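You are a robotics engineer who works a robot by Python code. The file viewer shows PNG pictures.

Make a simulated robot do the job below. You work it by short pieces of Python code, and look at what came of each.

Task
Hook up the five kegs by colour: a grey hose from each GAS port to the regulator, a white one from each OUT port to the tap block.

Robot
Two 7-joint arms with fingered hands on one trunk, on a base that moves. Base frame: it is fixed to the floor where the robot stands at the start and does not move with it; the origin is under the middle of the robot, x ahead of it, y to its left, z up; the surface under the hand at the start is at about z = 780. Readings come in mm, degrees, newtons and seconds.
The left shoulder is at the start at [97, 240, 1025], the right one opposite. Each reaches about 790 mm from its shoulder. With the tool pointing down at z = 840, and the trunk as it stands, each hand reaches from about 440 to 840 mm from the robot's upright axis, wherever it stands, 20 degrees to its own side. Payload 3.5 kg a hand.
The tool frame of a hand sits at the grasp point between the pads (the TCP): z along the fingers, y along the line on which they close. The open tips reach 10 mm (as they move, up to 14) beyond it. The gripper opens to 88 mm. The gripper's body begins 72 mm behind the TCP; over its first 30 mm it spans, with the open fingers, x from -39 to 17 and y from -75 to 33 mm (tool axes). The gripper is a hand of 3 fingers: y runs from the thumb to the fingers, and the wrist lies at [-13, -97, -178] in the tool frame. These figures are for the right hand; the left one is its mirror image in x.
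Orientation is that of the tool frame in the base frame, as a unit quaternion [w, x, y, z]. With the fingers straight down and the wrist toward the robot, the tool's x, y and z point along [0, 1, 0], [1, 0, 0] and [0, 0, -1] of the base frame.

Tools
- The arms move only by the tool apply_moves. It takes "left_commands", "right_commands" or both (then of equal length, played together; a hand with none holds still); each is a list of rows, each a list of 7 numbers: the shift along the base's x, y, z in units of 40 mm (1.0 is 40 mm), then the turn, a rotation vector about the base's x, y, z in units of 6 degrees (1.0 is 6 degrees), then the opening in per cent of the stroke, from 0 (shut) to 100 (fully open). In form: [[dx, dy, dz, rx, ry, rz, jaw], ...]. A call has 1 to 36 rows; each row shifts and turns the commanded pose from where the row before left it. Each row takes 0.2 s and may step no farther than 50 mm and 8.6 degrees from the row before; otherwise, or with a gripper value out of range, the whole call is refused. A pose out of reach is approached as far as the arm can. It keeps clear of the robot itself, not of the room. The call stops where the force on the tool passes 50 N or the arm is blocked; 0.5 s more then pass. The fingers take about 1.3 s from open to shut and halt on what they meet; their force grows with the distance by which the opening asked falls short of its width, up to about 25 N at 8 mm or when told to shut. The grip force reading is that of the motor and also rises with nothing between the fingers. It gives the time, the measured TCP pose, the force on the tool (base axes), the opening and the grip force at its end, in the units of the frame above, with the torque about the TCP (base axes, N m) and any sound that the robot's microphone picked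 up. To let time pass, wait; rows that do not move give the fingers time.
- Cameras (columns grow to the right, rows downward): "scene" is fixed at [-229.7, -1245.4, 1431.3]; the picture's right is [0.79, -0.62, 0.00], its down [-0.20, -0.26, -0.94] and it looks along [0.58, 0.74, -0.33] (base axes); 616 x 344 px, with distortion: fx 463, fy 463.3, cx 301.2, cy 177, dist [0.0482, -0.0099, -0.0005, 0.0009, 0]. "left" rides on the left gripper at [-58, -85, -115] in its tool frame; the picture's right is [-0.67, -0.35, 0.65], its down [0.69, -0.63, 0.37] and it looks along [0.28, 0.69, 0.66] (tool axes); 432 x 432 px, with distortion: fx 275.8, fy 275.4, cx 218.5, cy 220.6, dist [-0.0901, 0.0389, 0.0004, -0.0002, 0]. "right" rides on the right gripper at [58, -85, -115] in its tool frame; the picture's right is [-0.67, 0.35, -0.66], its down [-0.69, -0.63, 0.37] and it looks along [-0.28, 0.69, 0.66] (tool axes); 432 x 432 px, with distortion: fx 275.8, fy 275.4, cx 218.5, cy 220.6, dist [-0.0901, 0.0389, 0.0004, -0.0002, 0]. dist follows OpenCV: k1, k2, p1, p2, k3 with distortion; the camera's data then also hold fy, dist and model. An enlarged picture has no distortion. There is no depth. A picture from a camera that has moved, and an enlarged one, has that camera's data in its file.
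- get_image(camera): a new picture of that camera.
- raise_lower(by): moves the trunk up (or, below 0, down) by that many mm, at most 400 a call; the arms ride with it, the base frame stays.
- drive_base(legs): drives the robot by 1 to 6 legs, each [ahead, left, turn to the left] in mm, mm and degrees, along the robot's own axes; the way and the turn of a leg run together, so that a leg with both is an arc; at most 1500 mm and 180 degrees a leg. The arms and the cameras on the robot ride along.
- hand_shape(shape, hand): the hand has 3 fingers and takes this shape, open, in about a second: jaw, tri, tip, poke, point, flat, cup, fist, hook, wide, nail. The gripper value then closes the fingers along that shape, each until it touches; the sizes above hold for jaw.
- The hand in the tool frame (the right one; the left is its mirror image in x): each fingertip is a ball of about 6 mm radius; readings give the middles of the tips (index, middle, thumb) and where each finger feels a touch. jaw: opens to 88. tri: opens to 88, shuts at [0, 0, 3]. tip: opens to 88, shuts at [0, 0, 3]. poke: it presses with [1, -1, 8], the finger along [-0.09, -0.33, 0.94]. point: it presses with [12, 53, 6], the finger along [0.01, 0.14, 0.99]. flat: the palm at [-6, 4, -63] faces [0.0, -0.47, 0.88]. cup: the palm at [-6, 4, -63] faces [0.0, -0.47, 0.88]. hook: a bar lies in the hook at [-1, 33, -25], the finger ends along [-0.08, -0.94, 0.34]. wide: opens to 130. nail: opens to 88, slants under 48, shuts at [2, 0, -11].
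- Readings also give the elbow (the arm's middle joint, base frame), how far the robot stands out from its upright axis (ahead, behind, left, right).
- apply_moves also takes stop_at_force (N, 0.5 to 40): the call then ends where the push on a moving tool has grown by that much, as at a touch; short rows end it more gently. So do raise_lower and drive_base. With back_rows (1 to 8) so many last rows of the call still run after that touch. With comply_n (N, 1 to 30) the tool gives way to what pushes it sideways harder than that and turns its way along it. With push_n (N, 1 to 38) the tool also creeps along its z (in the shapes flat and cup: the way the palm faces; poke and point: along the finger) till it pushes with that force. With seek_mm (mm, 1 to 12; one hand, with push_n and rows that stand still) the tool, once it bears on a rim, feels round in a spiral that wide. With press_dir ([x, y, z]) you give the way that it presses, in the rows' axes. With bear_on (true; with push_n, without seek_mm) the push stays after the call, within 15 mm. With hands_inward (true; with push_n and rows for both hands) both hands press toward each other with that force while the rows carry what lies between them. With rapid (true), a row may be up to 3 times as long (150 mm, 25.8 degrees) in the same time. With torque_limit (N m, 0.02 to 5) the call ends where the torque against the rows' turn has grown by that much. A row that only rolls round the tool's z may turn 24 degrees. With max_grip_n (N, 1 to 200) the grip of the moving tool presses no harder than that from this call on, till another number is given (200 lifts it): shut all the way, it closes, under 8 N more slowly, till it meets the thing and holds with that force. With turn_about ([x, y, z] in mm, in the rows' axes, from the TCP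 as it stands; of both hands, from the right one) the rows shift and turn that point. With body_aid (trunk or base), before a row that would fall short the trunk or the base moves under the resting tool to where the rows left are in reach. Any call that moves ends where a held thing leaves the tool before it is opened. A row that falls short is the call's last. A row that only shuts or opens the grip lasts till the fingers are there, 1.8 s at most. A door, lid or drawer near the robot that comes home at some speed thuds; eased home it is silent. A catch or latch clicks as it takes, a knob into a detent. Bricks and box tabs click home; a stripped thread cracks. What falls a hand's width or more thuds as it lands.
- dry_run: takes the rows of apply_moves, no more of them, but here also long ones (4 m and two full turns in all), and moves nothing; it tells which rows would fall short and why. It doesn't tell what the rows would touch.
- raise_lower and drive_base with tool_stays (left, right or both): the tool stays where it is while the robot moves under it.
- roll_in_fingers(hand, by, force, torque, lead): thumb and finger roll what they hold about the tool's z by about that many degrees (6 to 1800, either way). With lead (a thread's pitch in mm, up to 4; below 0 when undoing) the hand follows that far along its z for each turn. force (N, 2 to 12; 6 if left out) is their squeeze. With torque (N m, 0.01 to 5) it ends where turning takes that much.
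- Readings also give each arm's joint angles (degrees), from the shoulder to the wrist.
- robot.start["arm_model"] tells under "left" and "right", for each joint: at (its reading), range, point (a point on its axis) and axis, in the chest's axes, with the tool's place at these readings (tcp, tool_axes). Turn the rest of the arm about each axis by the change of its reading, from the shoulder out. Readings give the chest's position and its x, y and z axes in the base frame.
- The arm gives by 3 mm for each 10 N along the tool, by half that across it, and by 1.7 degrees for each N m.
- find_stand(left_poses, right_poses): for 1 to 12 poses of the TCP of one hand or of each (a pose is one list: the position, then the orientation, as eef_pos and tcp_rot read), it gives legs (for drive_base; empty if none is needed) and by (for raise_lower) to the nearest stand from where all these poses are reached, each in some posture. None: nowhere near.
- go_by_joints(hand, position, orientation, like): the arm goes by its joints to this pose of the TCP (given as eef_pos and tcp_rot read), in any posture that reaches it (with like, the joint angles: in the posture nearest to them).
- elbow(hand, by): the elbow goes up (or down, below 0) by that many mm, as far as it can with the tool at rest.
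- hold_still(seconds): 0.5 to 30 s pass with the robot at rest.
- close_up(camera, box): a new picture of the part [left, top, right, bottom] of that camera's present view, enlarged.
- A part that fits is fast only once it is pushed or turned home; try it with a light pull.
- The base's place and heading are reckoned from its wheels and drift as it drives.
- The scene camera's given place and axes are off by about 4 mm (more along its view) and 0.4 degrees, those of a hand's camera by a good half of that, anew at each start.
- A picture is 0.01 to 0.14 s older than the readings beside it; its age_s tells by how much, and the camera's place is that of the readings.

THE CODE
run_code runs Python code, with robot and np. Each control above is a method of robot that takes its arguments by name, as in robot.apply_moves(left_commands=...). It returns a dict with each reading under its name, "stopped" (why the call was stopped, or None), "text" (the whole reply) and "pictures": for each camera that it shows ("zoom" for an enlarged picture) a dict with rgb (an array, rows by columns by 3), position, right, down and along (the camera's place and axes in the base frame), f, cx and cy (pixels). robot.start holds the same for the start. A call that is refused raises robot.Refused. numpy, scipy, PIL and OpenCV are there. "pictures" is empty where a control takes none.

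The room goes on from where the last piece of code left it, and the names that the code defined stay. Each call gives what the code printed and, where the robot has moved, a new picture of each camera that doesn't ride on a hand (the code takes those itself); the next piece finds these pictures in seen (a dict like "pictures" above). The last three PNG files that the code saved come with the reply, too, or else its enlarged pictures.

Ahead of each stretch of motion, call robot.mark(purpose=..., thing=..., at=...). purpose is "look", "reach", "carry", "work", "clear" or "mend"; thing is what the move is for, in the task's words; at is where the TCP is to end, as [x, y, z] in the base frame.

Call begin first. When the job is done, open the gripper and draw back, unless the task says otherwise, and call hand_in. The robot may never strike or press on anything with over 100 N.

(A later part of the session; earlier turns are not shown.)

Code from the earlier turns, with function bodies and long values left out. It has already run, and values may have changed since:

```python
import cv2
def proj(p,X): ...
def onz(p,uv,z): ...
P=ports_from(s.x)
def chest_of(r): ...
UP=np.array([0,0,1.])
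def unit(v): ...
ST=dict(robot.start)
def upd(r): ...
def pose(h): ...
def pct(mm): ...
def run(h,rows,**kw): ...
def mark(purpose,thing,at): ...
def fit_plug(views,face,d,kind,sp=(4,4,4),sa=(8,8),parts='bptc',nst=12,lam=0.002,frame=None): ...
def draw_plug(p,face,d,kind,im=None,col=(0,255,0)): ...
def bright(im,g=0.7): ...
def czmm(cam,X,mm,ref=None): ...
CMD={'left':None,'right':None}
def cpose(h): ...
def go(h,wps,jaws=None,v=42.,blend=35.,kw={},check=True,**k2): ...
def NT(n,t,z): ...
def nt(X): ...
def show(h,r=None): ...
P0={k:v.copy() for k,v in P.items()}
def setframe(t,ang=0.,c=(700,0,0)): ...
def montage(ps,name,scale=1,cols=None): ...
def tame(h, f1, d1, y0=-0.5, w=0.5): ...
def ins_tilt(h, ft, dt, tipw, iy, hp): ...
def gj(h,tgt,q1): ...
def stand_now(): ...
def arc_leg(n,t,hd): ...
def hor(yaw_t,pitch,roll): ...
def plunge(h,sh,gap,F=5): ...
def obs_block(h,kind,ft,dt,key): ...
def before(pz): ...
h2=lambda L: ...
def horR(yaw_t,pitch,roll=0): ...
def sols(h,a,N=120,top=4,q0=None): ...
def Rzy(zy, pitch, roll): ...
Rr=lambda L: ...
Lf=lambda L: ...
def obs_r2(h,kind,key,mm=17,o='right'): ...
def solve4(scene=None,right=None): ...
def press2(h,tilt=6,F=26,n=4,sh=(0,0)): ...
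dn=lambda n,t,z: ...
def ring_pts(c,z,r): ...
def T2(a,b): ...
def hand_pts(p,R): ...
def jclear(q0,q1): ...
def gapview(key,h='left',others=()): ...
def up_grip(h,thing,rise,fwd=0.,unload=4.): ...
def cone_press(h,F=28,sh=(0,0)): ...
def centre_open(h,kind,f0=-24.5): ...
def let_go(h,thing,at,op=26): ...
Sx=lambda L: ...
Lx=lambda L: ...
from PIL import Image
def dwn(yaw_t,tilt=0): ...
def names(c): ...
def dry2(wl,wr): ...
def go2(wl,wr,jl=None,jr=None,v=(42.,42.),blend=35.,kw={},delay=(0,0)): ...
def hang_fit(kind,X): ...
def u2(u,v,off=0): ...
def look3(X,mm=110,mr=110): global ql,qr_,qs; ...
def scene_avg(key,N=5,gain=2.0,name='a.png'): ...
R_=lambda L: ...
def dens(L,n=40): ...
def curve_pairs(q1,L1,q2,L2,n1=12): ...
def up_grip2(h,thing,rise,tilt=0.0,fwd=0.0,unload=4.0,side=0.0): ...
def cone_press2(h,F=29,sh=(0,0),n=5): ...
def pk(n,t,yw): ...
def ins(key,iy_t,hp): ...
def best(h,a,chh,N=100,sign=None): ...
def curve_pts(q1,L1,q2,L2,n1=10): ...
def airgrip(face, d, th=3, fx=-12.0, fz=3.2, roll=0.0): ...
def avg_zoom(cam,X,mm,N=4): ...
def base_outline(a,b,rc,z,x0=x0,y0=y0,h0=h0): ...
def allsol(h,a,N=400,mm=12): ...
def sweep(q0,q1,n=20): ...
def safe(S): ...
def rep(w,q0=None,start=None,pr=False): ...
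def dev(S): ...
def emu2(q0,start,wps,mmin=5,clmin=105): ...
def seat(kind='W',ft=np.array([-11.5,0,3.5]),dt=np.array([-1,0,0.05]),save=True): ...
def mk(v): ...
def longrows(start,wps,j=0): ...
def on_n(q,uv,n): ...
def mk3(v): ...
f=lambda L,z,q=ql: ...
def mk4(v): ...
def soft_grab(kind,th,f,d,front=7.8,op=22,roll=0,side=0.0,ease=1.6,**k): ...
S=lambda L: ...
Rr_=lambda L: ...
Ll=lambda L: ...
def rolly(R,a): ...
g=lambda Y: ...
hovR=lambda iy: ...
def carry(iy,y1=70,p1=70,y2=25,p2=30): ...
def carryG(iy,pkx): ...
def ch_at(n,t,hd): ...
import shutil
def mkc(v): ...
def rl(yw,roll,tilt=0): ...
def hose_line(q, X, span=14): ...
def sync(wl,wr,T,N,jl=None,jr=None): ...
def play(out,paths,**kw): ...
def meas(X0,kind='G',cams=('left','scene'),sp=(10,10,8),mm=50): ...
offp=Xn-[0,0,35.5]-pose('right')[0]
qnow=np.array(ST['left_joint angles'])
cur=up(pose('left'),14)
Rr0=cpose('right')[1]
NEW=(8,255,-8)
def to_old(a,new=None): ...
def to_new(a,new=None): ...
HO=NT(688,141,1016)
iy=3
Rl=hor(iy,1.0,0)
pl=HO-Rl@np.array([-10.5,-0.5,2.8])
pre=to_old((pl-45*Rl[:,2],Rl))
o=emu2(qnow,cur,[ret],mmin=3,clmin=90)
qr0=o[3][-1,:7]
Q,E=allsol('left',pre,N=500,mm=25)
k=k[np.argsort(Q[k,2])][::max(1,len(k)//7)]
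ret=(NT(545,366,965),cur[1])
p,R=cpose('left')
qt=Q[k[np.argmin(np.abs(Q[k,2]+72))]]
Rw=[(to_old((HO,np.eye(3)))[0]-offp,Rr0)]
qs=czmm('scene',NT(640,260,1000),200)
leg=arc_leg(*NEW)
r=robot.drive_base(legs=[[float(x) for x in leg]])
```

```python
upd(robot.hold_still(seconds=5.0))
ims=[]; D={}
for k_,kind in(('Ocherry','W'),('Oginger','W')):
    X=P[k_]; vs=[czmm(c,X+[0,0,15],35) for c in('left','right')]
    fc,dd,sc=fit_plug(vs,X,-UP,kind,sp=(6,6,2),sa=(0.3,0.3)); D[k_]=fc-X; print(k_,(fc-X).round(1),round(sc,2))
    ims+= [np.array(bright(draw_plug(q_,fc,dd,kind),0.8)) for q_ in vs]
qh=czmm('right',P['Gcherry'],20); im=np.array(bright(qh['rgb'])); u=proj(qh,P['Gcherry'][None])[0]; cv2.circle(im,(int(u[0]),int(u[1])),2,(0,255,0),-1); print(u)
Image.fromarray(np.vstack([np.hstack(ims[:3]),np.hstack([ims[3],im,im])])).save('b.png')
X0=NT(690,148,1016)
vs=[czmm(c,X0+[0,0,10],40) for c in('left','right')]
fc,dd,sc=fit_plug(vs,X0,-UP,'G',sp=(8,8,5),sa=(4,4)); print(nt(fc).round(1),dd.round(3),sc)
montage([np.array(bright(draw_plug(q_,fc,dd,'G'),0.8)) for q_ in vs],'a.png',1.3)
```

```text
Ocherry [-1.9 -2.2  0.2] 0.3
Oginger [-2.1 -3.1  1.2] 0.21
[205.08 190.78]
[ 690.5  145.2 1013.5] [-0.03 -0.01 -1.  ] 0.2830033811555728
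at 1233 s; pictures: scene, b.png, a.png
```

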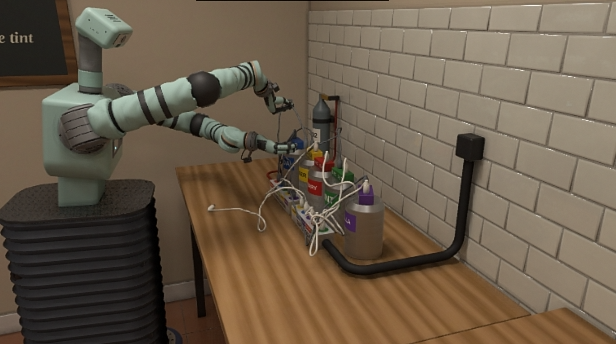

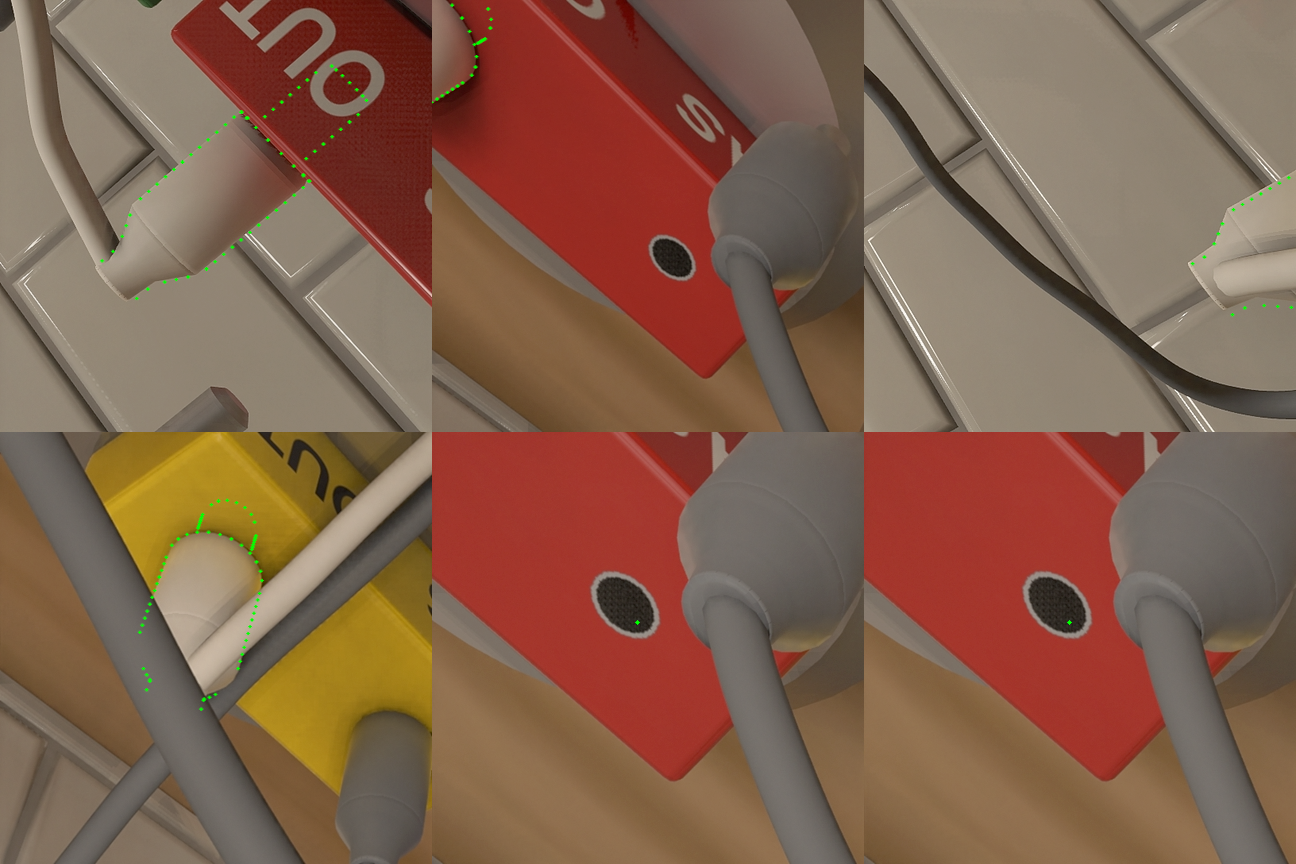

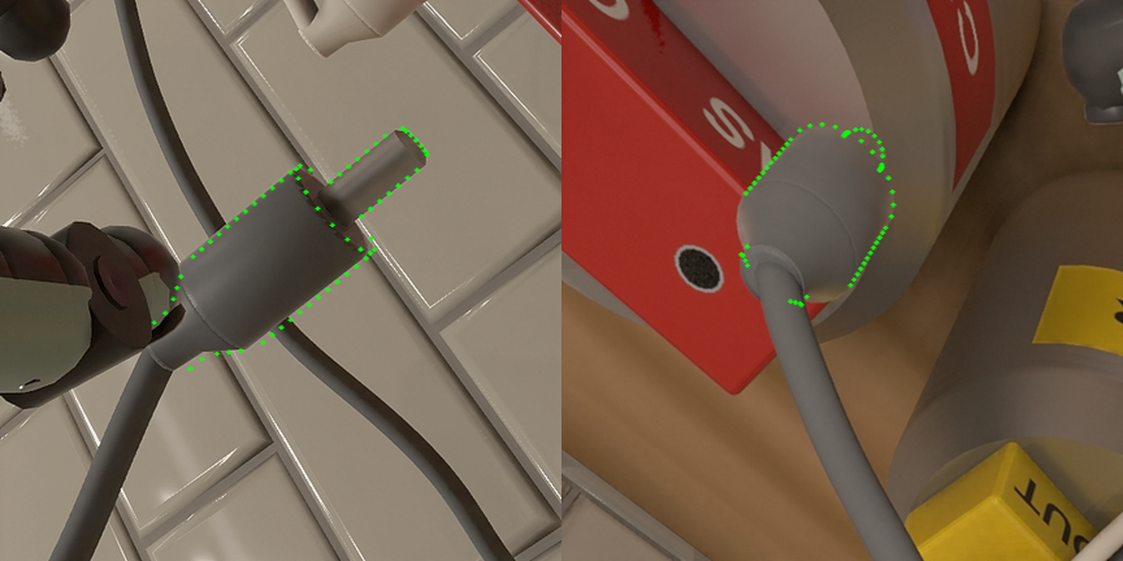

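```python
Xh=onz(qh,(193,172),974.6); print((Xh-P['Gcherry']).round(1))
setframe(P['Tsoda']-P0['Tsoda']+np.array([-2.0,-2.4,0]),0.0); OFF=np.zeros(3); print((Xh-P['Gcherry']).round(1))
Rl=hor(3,2.0,0); FT=np.array([-10.3,-0.5,2.8]); pl=fc-Rl@FT
mark('reach','grey cherry hose plug',pl)
r=go('left',[(pl-22*Rl[:,2],Rl),(pl,Rl)],jaws=[pct(28),pct(25)],v=16,blend=8)
p,R=pose('left')
vs=[czmm('left',fc+[0,0,8],28),czmm('right',fc+[0,0,10],28)]
fc3,dd,sc=fit_plug(vs,fc,-UP,'G',sp=(3,3,2),sa=(3,3))
print('in tool',((fc3-p)@R).round(1),(dd@R).round(3),sc, ST['left_fingertips'])
ims=[]
for q_ in vs:
    im=np.array(bright(draw_plug(q_,fc3,dd,'G'),0.8))
    for T_ in ST['left_fingertips']:
        u=proj(q_,(p+R@np.array(T_))[None])[0]; cv2.circle(im,(int(u[0]),int(u[1])),2,(255,0,0),-1)
    ims.append(im)
montage(ims,'a.png',1.6)
```

```text
[-1.7 -1.9  0. ]
[0.3 0.5 0. ]
t 1234.0  l p [698.9, -83.2, 1025.3] F [0.1, 0.0, -0.5] w 25.9 gf 0.0 q [74, 30, -64, 85, -4, -46, 10] ez 1052
   | stops so far: 1
   err [ 0.6 -0.7  1.4] ang 0.28 rows 5
in tool [-11.7  -1.1   4.5] [-1.    0.01  0.04] 0.33861530000400164 [[-4.8, 17.6, 2.6], [9.0, 18.2, 2.9], [-0.4, -18.8, 2.4]]
at 1234 s; pictures: scene, a.png
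```

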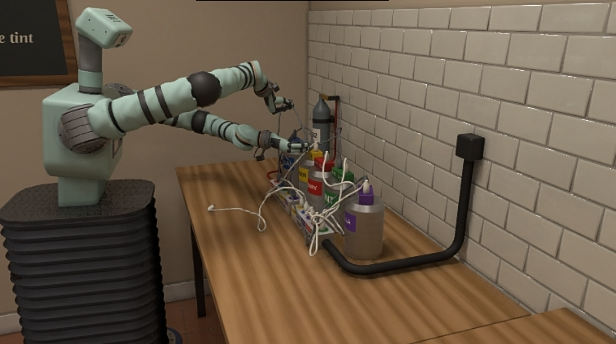

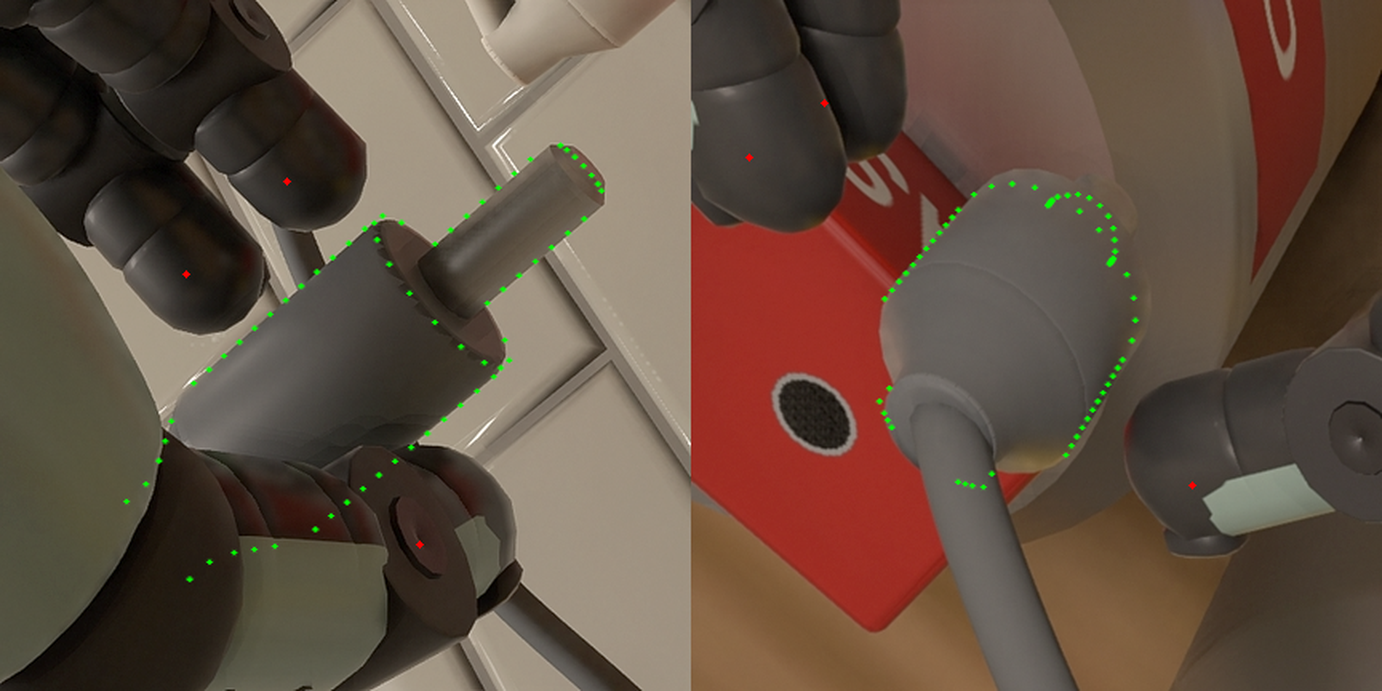

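```python
p,R=pose('left'); d_=R@np.array([-1.0,0,0.7])
r=run('left',[[*(d_/40).tolist(),0,0,0,pct(22)]]); CMD['left']=None; print(((pose('left')[0]-p)@R).round(1))
r=run('left',[[0,0,0,0,0,0,0]],max_grip_n=6)
f1,d1,s_=seat('G',ft=np.array([-10.5,0,3.3]),dt=np.array([-1,0,0.04]))
print(f1.round(1),d1.round(3),ST['left_fingertips'])
```

```text
t 1234.7  l p [699.4, -83.2, 1023.8] F [0.0, -0.5, 0.5] w 22.2 gf 0.1 q [73, 30, -64, 84, -4, -46, 11] ez 1052
   | stops so far: 1
[-1.5 -0.1  0.5]
t 1235.7  l p [699.6, -83.2, 1023.9] F [0.4, -0.1, -0.2] w 12.0 gf 6.1 q [73, 30, -64, 84, -4, -46, 11] ez 1052
   | left_touch: [[-5.0, 6.0, 1.6], [9.5, 5.6, 2.8], [0.0, -9.8, 2.4]]
   | stops so far: 1
inhand [-8.49 -1.14  3.68] yaw -0.9 pitch 2.5 z0 3.3 y0 -1.0 sc 0.203 [0.68]
   seat 4.7 pitch 2.5
[-8.5 -1.1  3.7] [-1.   -0.02  0.04] [[-5.0, 10.3, 3.4], [8.7, 10.8, 3.1], [-0.3, -15.6, 2.5]]
at 1236 s; pictures: scene, a.png
```

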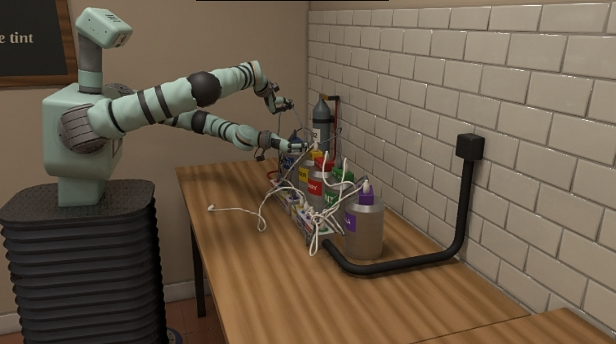

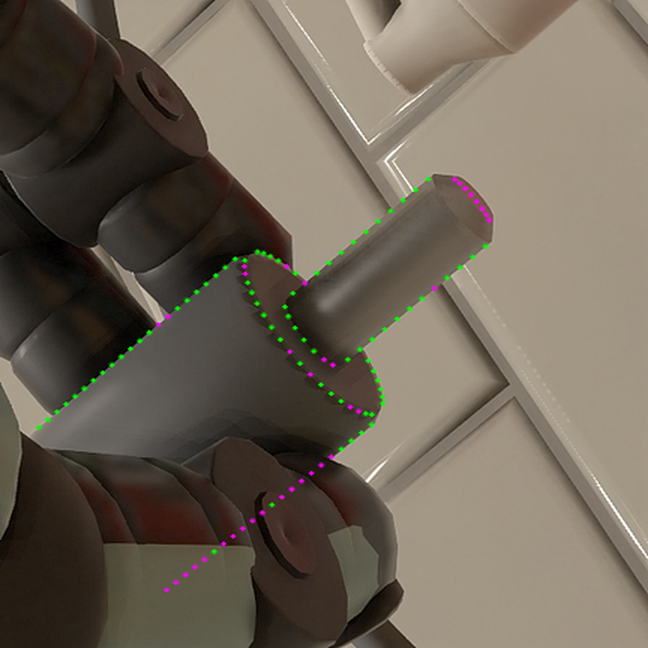

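```python
FT=tame('left',f1,d1); DT=d1; key='Gcherry'
hov,tau=ins_tilt('left',FT,DT,P[key]+OFF+[0,0,11],3-18.6,2.0); print('tau',tau)
p,R=cpose('right')
Lw=[(hov[0]+dn(-16,0,7),hov[1]),hov]; Rw=[(p+dn(44,-6,-24),R)]
mark('carry','grey cherry hose to the cherry GAS port',hov[0])
r=go2(Lw,Rw,jl=[0,0],jr=[0],v=(18.,14.),blend=12.,kw=dict(max_grip_n=13))
f2,d1=obs_block('left','G',FT,DT,key); obs_r2('left','G',key,mm=17)
```

```text
tau 0.0
t 1237.6  l p [745.8, -105.3, 1008.7] F [0.1, -0.2, -0.2] w 9.8 gf 12.9 q [76, 24, -63, 66, -14, -32, 13] ez 1052
t 1237.6  r p [757.3, -1.9, 1115.1] F [1.0, 0.7, 1.0] w 0.2 gf 13.0 q [109, 24, -80, 56, 101, -53, -114] ez 1220
   | left_touch: [[-5.4, 5.9, 2.2], [8.6, 6.6, 1.3], [-0.5, -8.4, -0.3]]
   | stops so far: 1
rows 6
inhand [-9.34 -1.84  0.62] yaw -2.3 pitch 3.0 z0 0.1 y0 -1.5 sc 0.209 [0.67]
dir [0.015, 0.024, -1.0]
head: left 1.4 (0.29) right 0.8 (0.35) -> 1.2 dz -0.8
tip-port model [-3.3  2.7  9.4] pitch 2.5
scene: tip px [308. 335.] hole px [365. 475.]
right: tip px [422. 393.] hole px [406. 345.]
at 1238 s; pictures: scene, a.png, b.png
```

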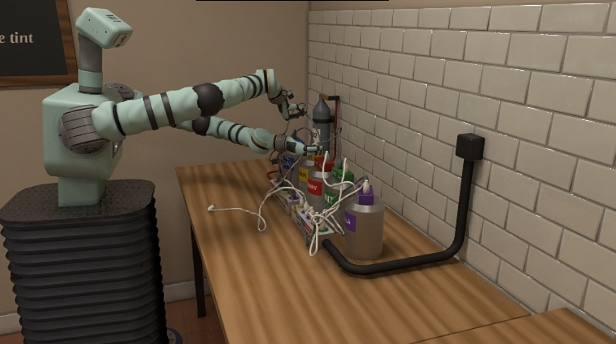

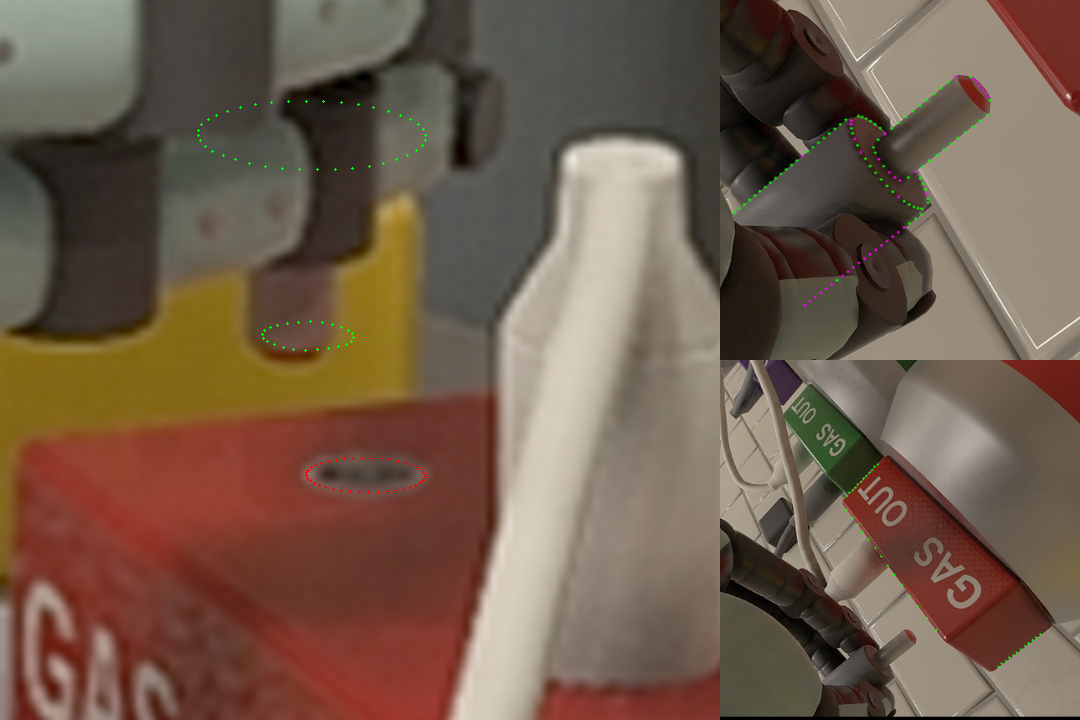

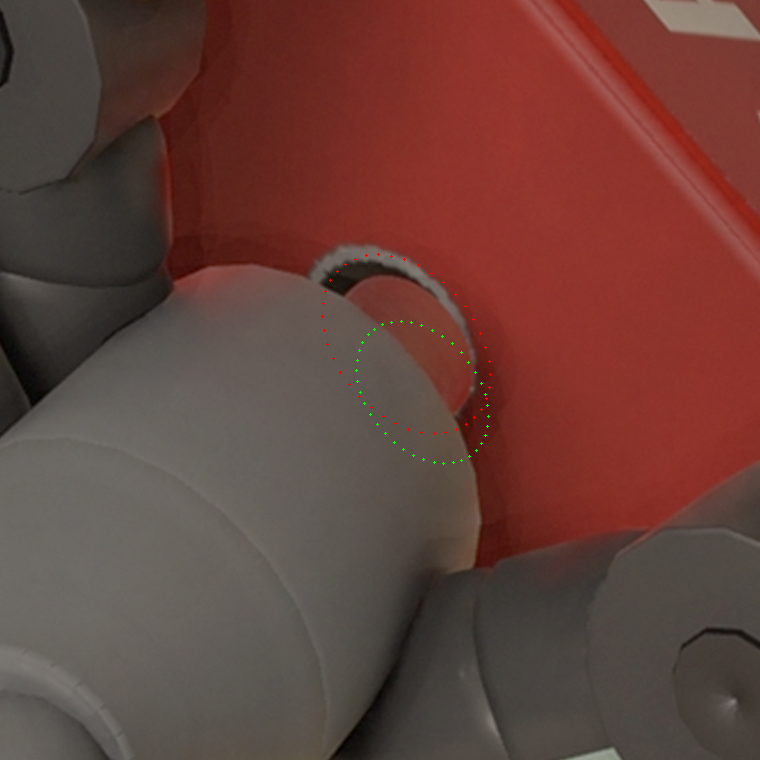

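```python
x,e=solve4(scene=((292,344),(366,474)),right=((407,348),(391,335)))
sh=np.array([-e[0],-e[1],-(e[2]-5.5)])
r=run('left',[[*(sh/2/40).tolist(),0,0,0,0]]*2,max_grip_n=8); CMD['left']=None
OFF=OFF-x; FT=f2.copy(); DT=d1
f2,d1=obs_block('left','G',FT,DT,key); obs_r2('left','G',key,mm=17)
```

```text
resid [-1.6 -0.3  0.2] fit err [-0.3 -0.6  0.1 -0.5  0.1  0.2] tip-hole [-4.9  2.4  9.6]
t 1239.4  l p [750.9, -109.2, 1005.3] F [-0.5, 0.0, -0.1] w 9.4 gf 8.6 q [76, 23, -62, 64, -16, -30, 13] ez 1057
   | left_touch: [[-4.2, 5.6, 1.7], [10.2, 5.9, 0.4], [0.1, -8.3, 0.9]]
   | stops so far: 1
inhand [-7.82 -0.37 -0.45] yaw -1.1 pitch 1.7 z0 -0.7 y0 -0.2 sc 0.196 [0.61]
dir [-0.012, 0.013, -1.0]
head: left -0.8 (0.29) right -1.4 (0.37) -> -1.0 dz 0.4
tip-port model [-2.2 -1.9  7.4] pitch 2.5
scene: tip px [361. 375.] hole px [365. 475.]
right: tip px [336. 339.] hole px [406. 345.]
at 1239 s; pictures: scene, a.png, b.png
```

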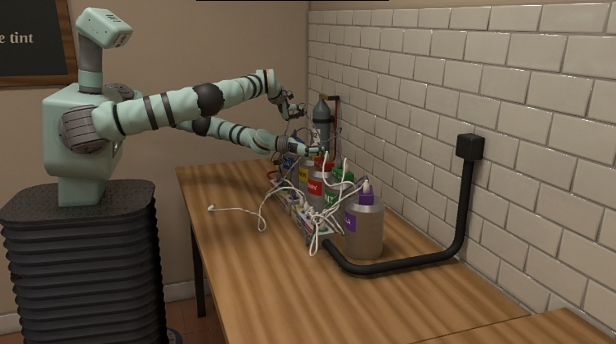

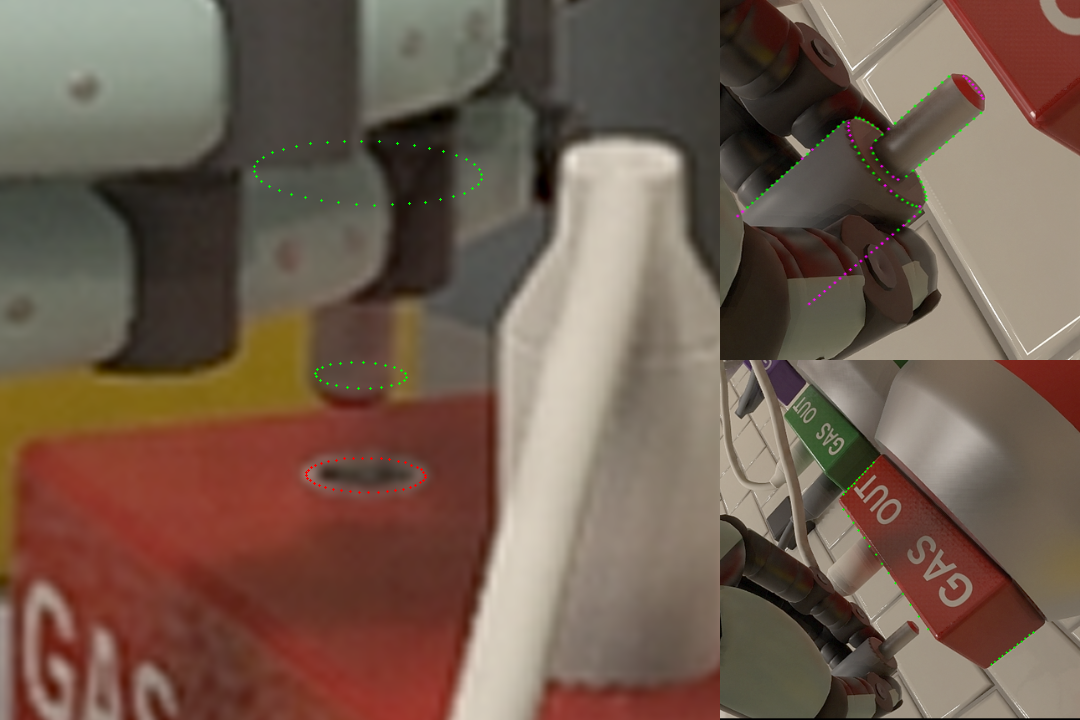

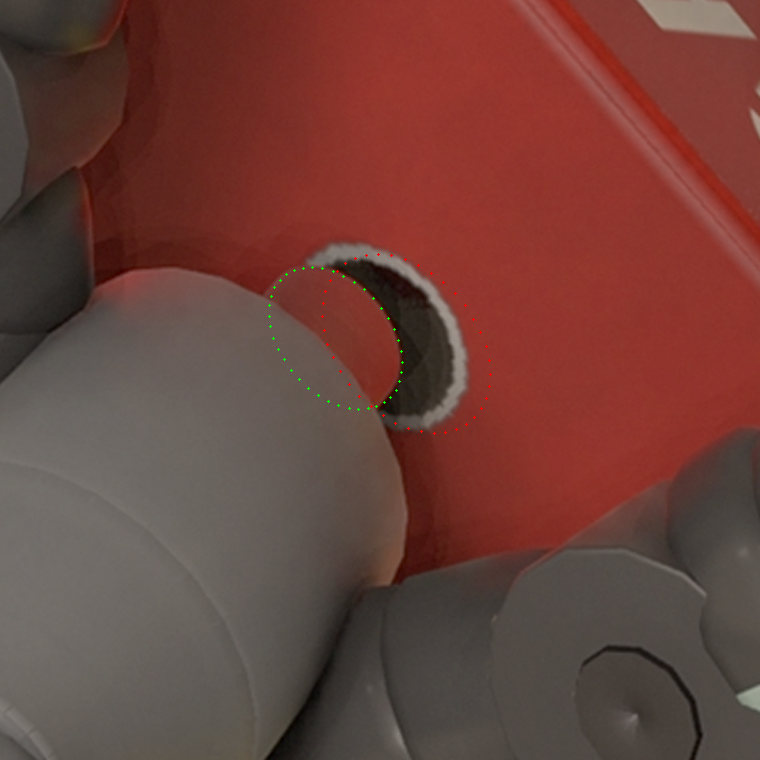

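```python
x,e=solve4(scene=((352,390),(366,474)),right=((335,337),(383,336)))
mark('work','grey cherry hose into the cherry GAS port',pose('left')[0]-[0,0,20])
dep=plunge('left',-e[:2],e[2],F=3.5)
gapview(key,others=('right',))
```

```text
resid [ 0.2  1.1 -1. ] fit err [-0.2 -0.6  0.1 -0.5  0.1  0.1] tip-hole [-2.1 -0.8  6.4]
t 1241.1 stopped in row 6 (left hand): the force on the tool changed by as much as was asked; the commanded pose now lies on the row's line, as far along as the tool got l p [755.6, -106.8, 994.1] F [1.0, 0.1, 0.2] w 10.5 gf 8.0 q [74, 22, -62, 62, -20, -29, 16] ez 1048
   | left_touch: [[-4.4, 6.0, 1.5], [8.6, 5.2, 0.7], [1.5, -6.8, -0.7]]
   | stops so far: 1
depth 4.8
at 1241 s; pictures: scene, a.png
```

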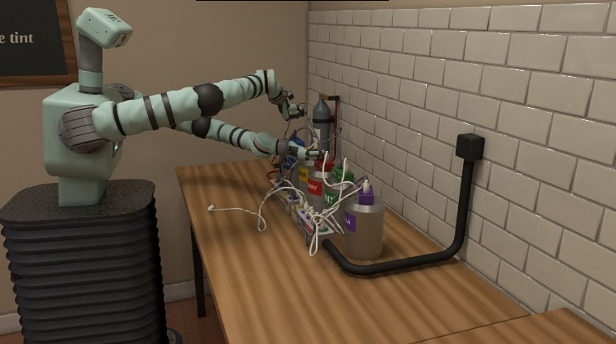

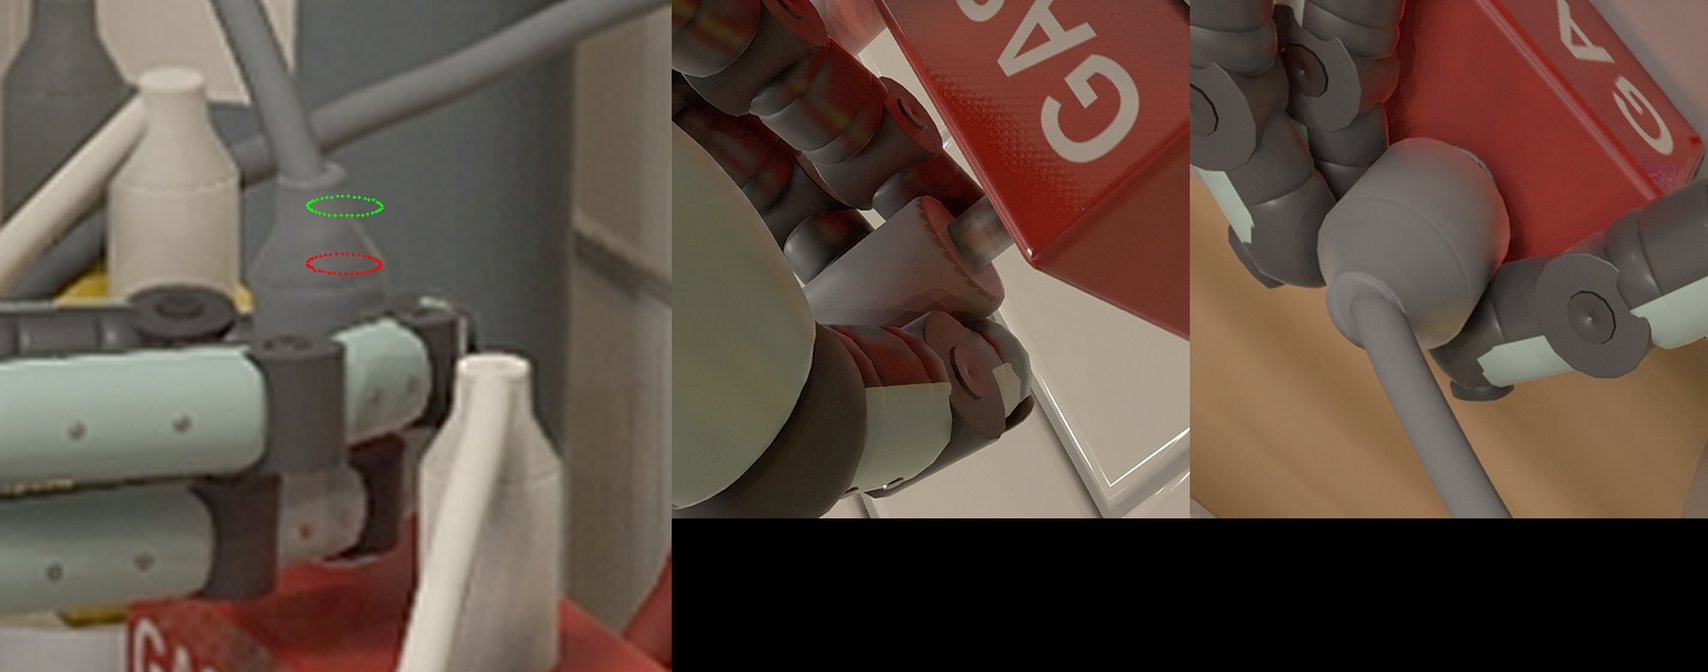

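```python
f_=0.8*unit(np.r_[pose('left')[1][:2,2],0])
rows=[[f_[0]/3/40,f_[1]/3/40,-1.5/40,0,0,0,0]]*3+[[0]*7]*3
r=run('left',rows,push_n=9,press_dir=[0,0,-1],max_grip_n=12); CMD['left']=None
gapview(key,others=('right',))
```

```text
t 1242.6  l p [758.1, -106.8, 984.3] F [4.7, 1.0, 5.9] w 7.6 gf 12.2 q [73, 21, -61, 60, -24, -27, 17] ez 1039
   | left_touch: [[-3.9, 4.8, -4.0], [7.7, 5.9, -2.7], [1.7, -4.3, -3.6]]
   | stops so far: 1
at 1243 s; pictures: scene, a.png
```

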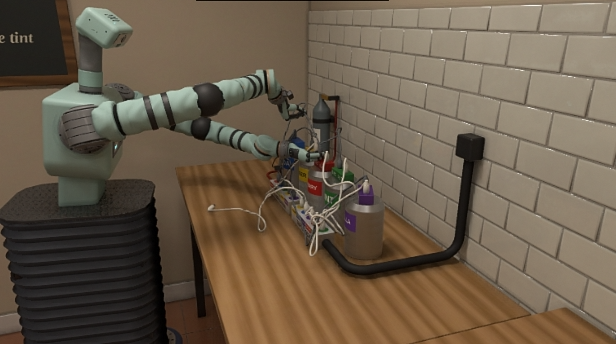

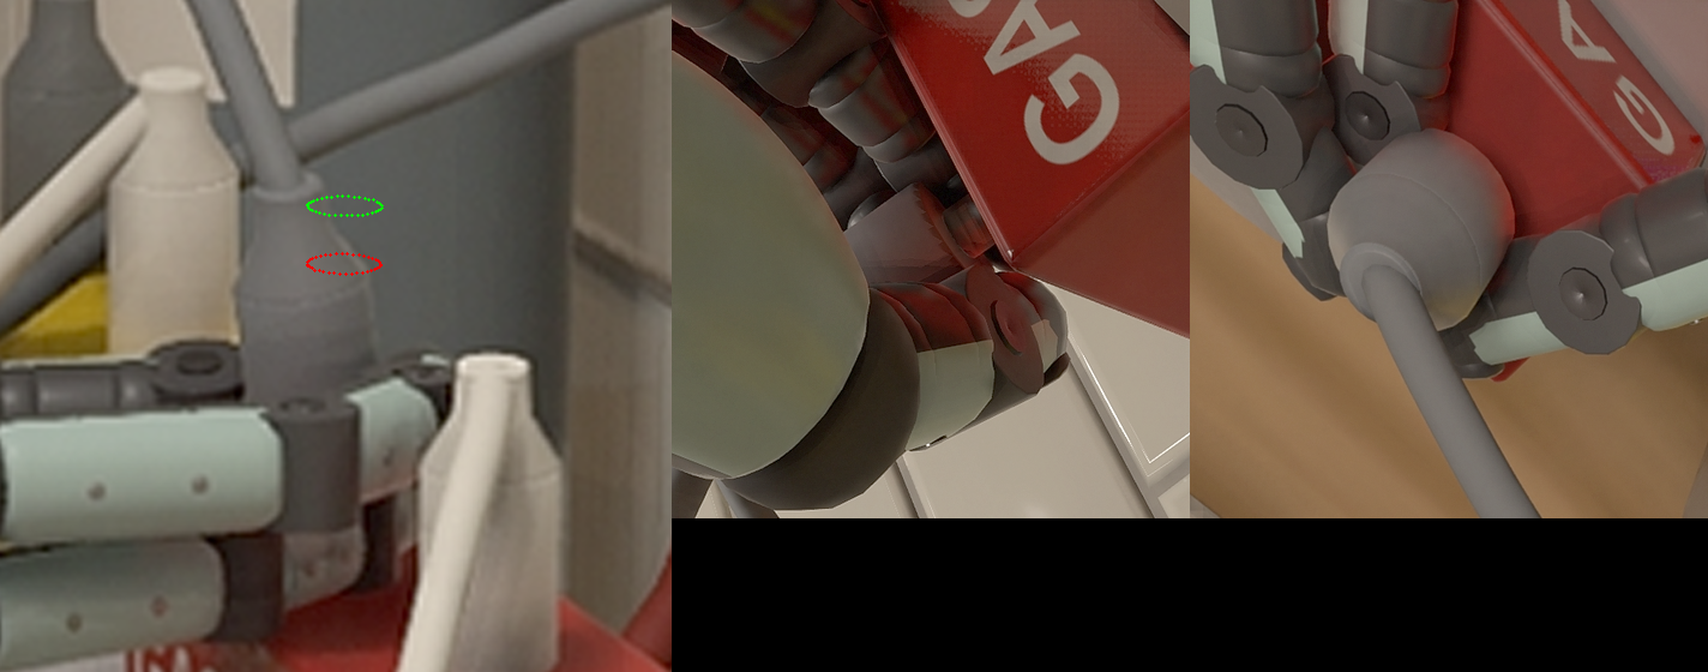

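```python
p,R=pose('left'); zb=unit(np.r_[R[:2,2],0])
mark('mend','grey cherry hose plug: grip it anew',p-8*zb+[0,0,12])
rows=[[*(-1.0*zb[:2]/40).tolist(),1.5/40,0,0,0,pct(15)],[*(-1.5*zb[:2]/40).tolist(),1.5/40,0,0,0,pct(22)],[*(-3.0*zb[:2]/40).tolist(),4.5/40,0,0,0,pct(23)],[*(-3.0*zb[:2]/40).tolist(),4.5/40,0,0,0,pct(23)]]
r=run('left',rows); CMD['left']=None
p,R=pose('left'); X=P[key]
vs=[czmm('left',X+[0,0,20],28),czmm('right',X+[0,0,20],28),czmm('scene',X+[0,0,20],20)]
fc3,dd,sc=fit_plug(vs[:2],X+[0,0,10],unit(np.array([0.1,0,-1])),'G',sp=(2,2,3),sa=(5,5))
print('face-port',(fc3-X).round(1),'dir',dd.round(3),'in tool',((fc3-p)@R).round(1),(dd@R).round(3),sc)
montage([np.array(bright(draw_plug(q_,fc3,dd,'G'),0.8)) for q_ in vs],'a.png',1.15)
```

```text
t 1243.9  l p [746.1, -105.4, 994.8] F [-0.4, 1.1, -0.4] w 22.0 gf 0.0 q [74, 23, -62, 64, -19, -31, 15] ez 1046
   | stops so far: 1
face-port [1.6 0.7 5.5] dir [ 0.18 -0.02 -0.98] in tool [-14.5  -1.3   6.5] [-0.97 -0.04  0.22] 0.27172044033167225
at 1245 s; pictures: scene, a.png
```

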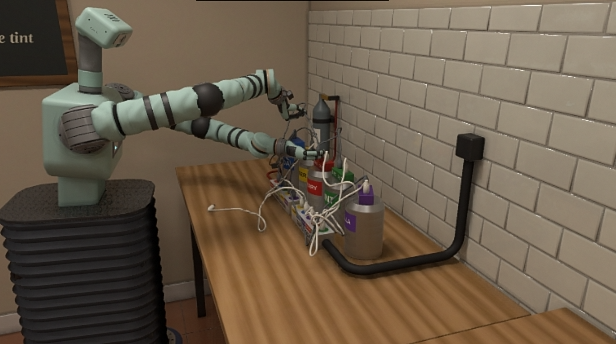

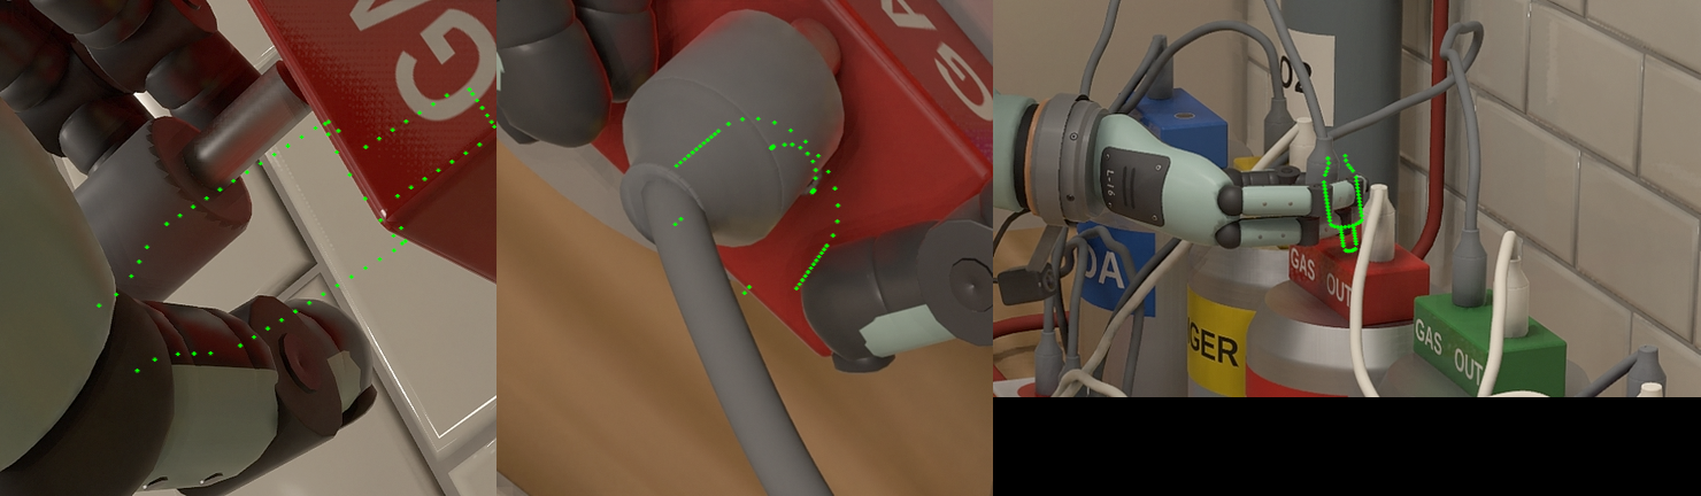

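```python
X0=X+dn(-11,-2,15.5)
vs=[czmm('left',X0+[0,0,8],30),czmm('right',X0+[0,0,8],30),czmm('scene',X0+[0,0,8],20)]
fc3,dd,sc=fit_plug(vs[:2],X0,-UP,'G',sp=(5,5,2),sa=(7,7))
print('face-port nt',(nt(fc3)-nt(X)).round(1),'dir',dd.round(3),'in tool',((fc3-p)@R).round(1),(dd@R).round(3),sc)
montage([np.array(bright(draw_plug(q_,fc3,dd,'G'),0.8)) for q_ in vs],'a.png',1.15)
```

```text
face-port nt [-13.2  -5.3  15.7] dir [ 0.07  0.   -1.  ] in tool [-5.   4.6 -8.6] [-0.99 -0.04  0.1 ] 0.428503255213083
at 1245 s; pictures: a.png
```

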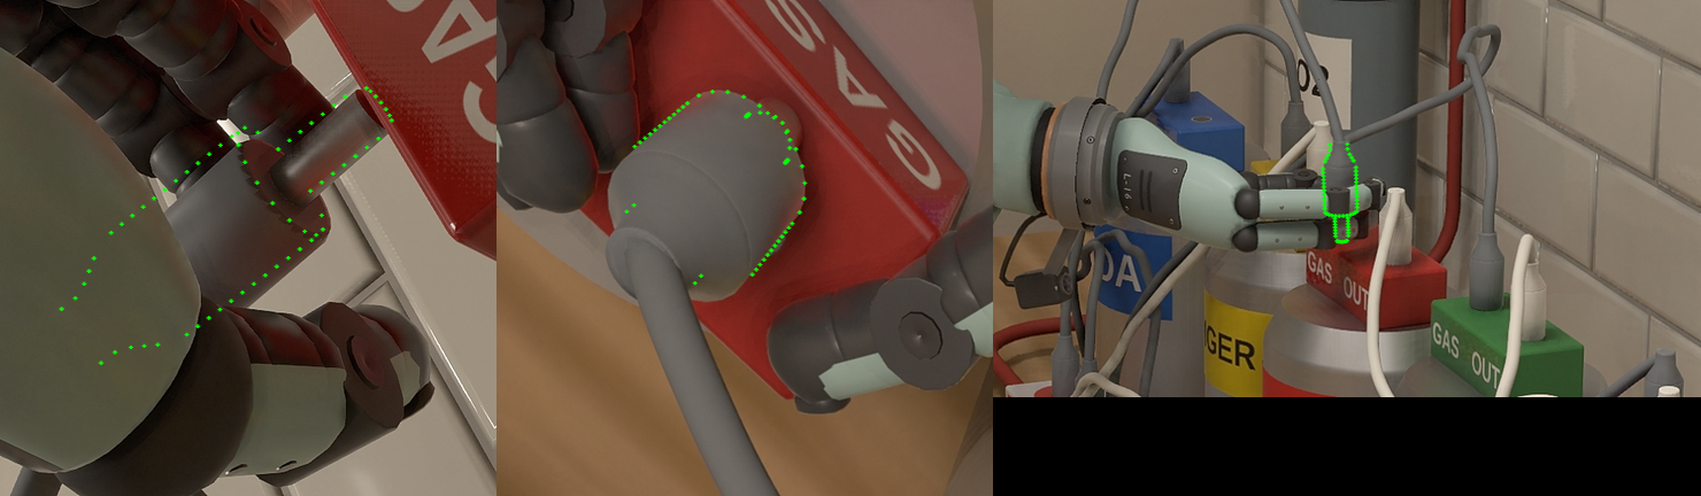

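```python
upd(robot.hold_still(seconds=1.5)); p,R=pose('left'); X0=fc3+dn(1,1,0)
vs=[czmm('left',X0+[0,0,8],30),czmm('right',X0+[0,0,8],30),czmm('scene',X0+[0,0,8],20)]
fc3,dd,sc=fit_plug(vs[:2],X0,-UP,'G',sp=(3,3,1.5),sa=(5,5))
print('face-port nt',(nt(fc3)-nt(X)).round(1),'dir',dd.round(3),'in tool',((fc3-p)@R).round(1),(dd@R).round(3),sc)
montage([np.array(bright(draw_plug(q_,fc3,dd,'G'),0.8)) for q_ in vs],'a.png',1.15)
```

```text
face-port nt [-13.4  -5.6  15.8] dir [ 0.07  0.   -1.  ] in tool [-4.9  4.2 -9.9] [-0.99 -0.03  0.11] 0.42270978906308815
at 1246 s; pictures: scene, a.png
```

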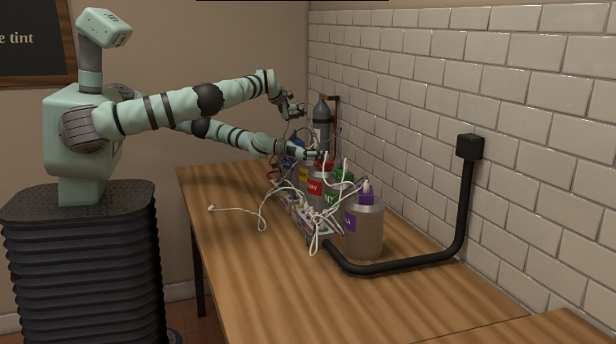

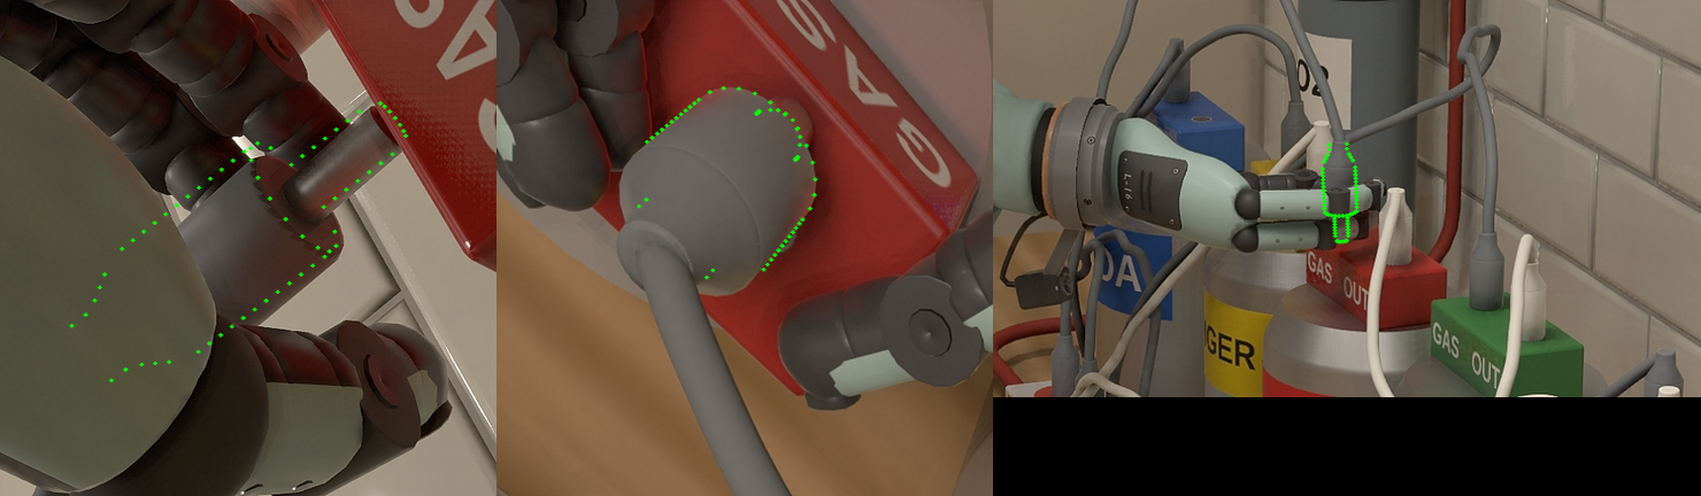

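```python
d_=R@np.array([5.6,3.5,-11.0])
r=run('left',[[*(d_/3/40).tolist(),0,0,0,pct(25)]]*3); CMD['left']=None
def check_air(kind,X0):
    p,R=pose('left')
    vs=[czmm('left',X0+[0,0,8],28),czmm('right',X0+[0,0,10],28)]
    fc3,dd,sc=fit_plug(vs,X0,-UP,kind,sp=(3,3,2),sa=(4,4))
    print('in tool',((fc3-p)@R).round(1),(dd@R).round(3),round(sc,2), ST['left_fingertips'])
    seat(kind,ft=(fc3-p)@R,dt=dd@R,save=False); ims=[]
    for q_ in vs:
        im=np.array(bright(draw_plug(q_,fc3,dd,kind),0.8))
        for T_ in ST['left_fingertips']:
            u=proj(q_,(p+R@np.array(T_))[None])[0]; cv2.circle(im,(int(u[0]),int(u[1])),2,(255,0,0),-1)
        ims.append(im)
    montage(ims,'a.png',1.6); return fc3,dd
fc3,dd=check_air('G',fc3+dn(1.5,0.5,0))
```

```text
t 1246.9  l p [735.7, -105.7, 1000.5] F [-0.2, -0.8, -0.3] w 26.4 gf 0.0 q [74, 24, -62, 68, -15, -34, 13] ez 1046
   | stops so far: 1
in tool [-9.3  1.6  0.9] [-0.99 -0.04  0.1 ] 0.44 [[-5.3, 19.3, 2.4], [9.0, 17.9, 3.0], [-0.3, -18.9, 1.5]]
inhand [-10.12  -0.29   0.41] yaw -2.0 pitch 1.3 z0 0.2 y0 0.1 sc 0.256 [0.77]
   seat 0.1 pitch 1.3
at 1247 s; pictures: scene, a.png
```

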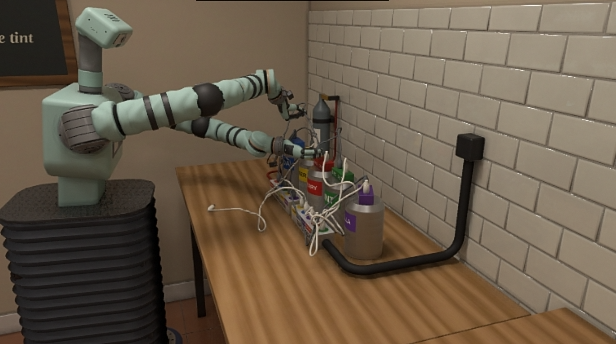

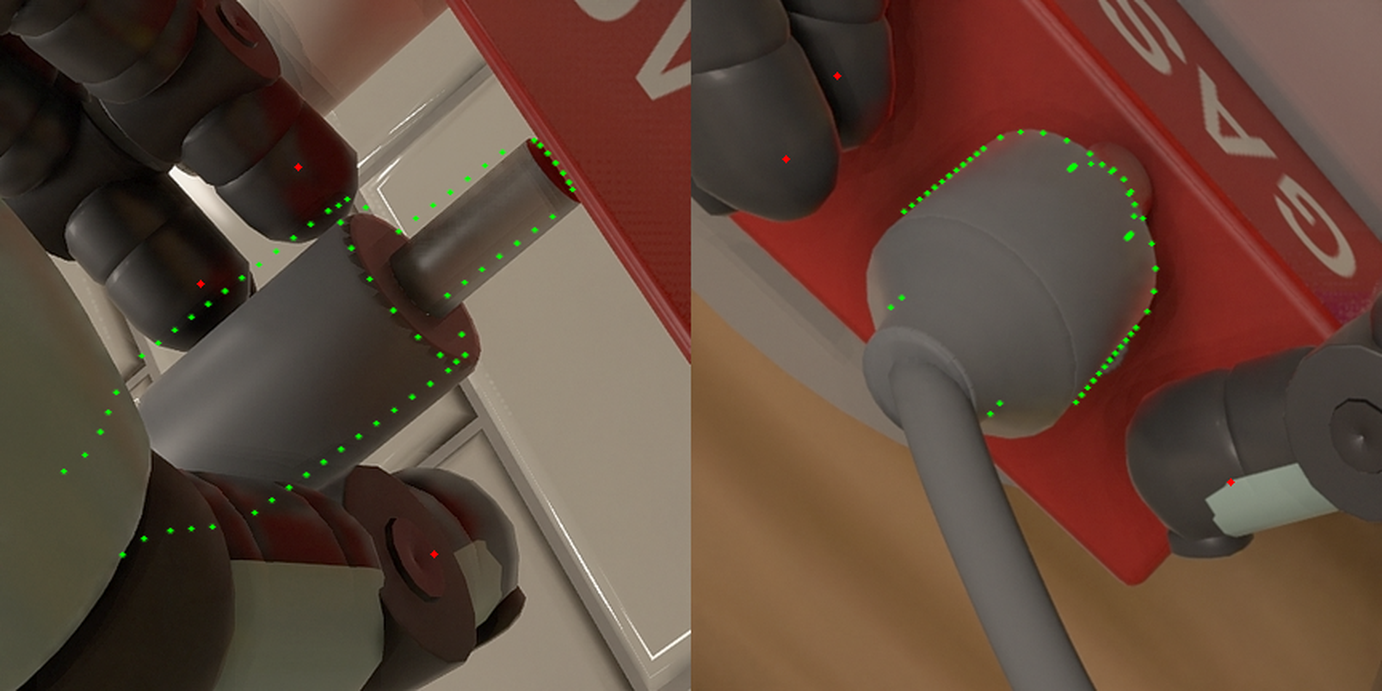

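```python
p,R=pose('left'); d_=R@np.array([0.6,0,-3.4])
r=run('left',[[*(d_/40).tolist(),0,0,0,pct(22)]]); CMD['left']=None; print(((pose('left')[0]-p)@R).round(1))
f1,d1,s_=seat('G',ft=np.array([-10.5,0,3.6]),dt=np.array([-1,0,0.03]))
```

```text
t 1247.6  l p [732.0, -103.8, 1002.7] F [-0.1, 0.3, 0.4] w 22.0 gf 0.1 q [74, 24, -62, 69, -14, -35, 13] ez 1044
   | stops so far: 1
[ 2.  -0.8 -4.2]
inhand [-12.21   0.95   7.22] yaw -2.0 pitch 1.3 z0 7.0 y0 1.4 sc 0.242 [0.78]
   seat 5.0 pitch 1.3
at 1248 s; pictures: scene, a.png
```

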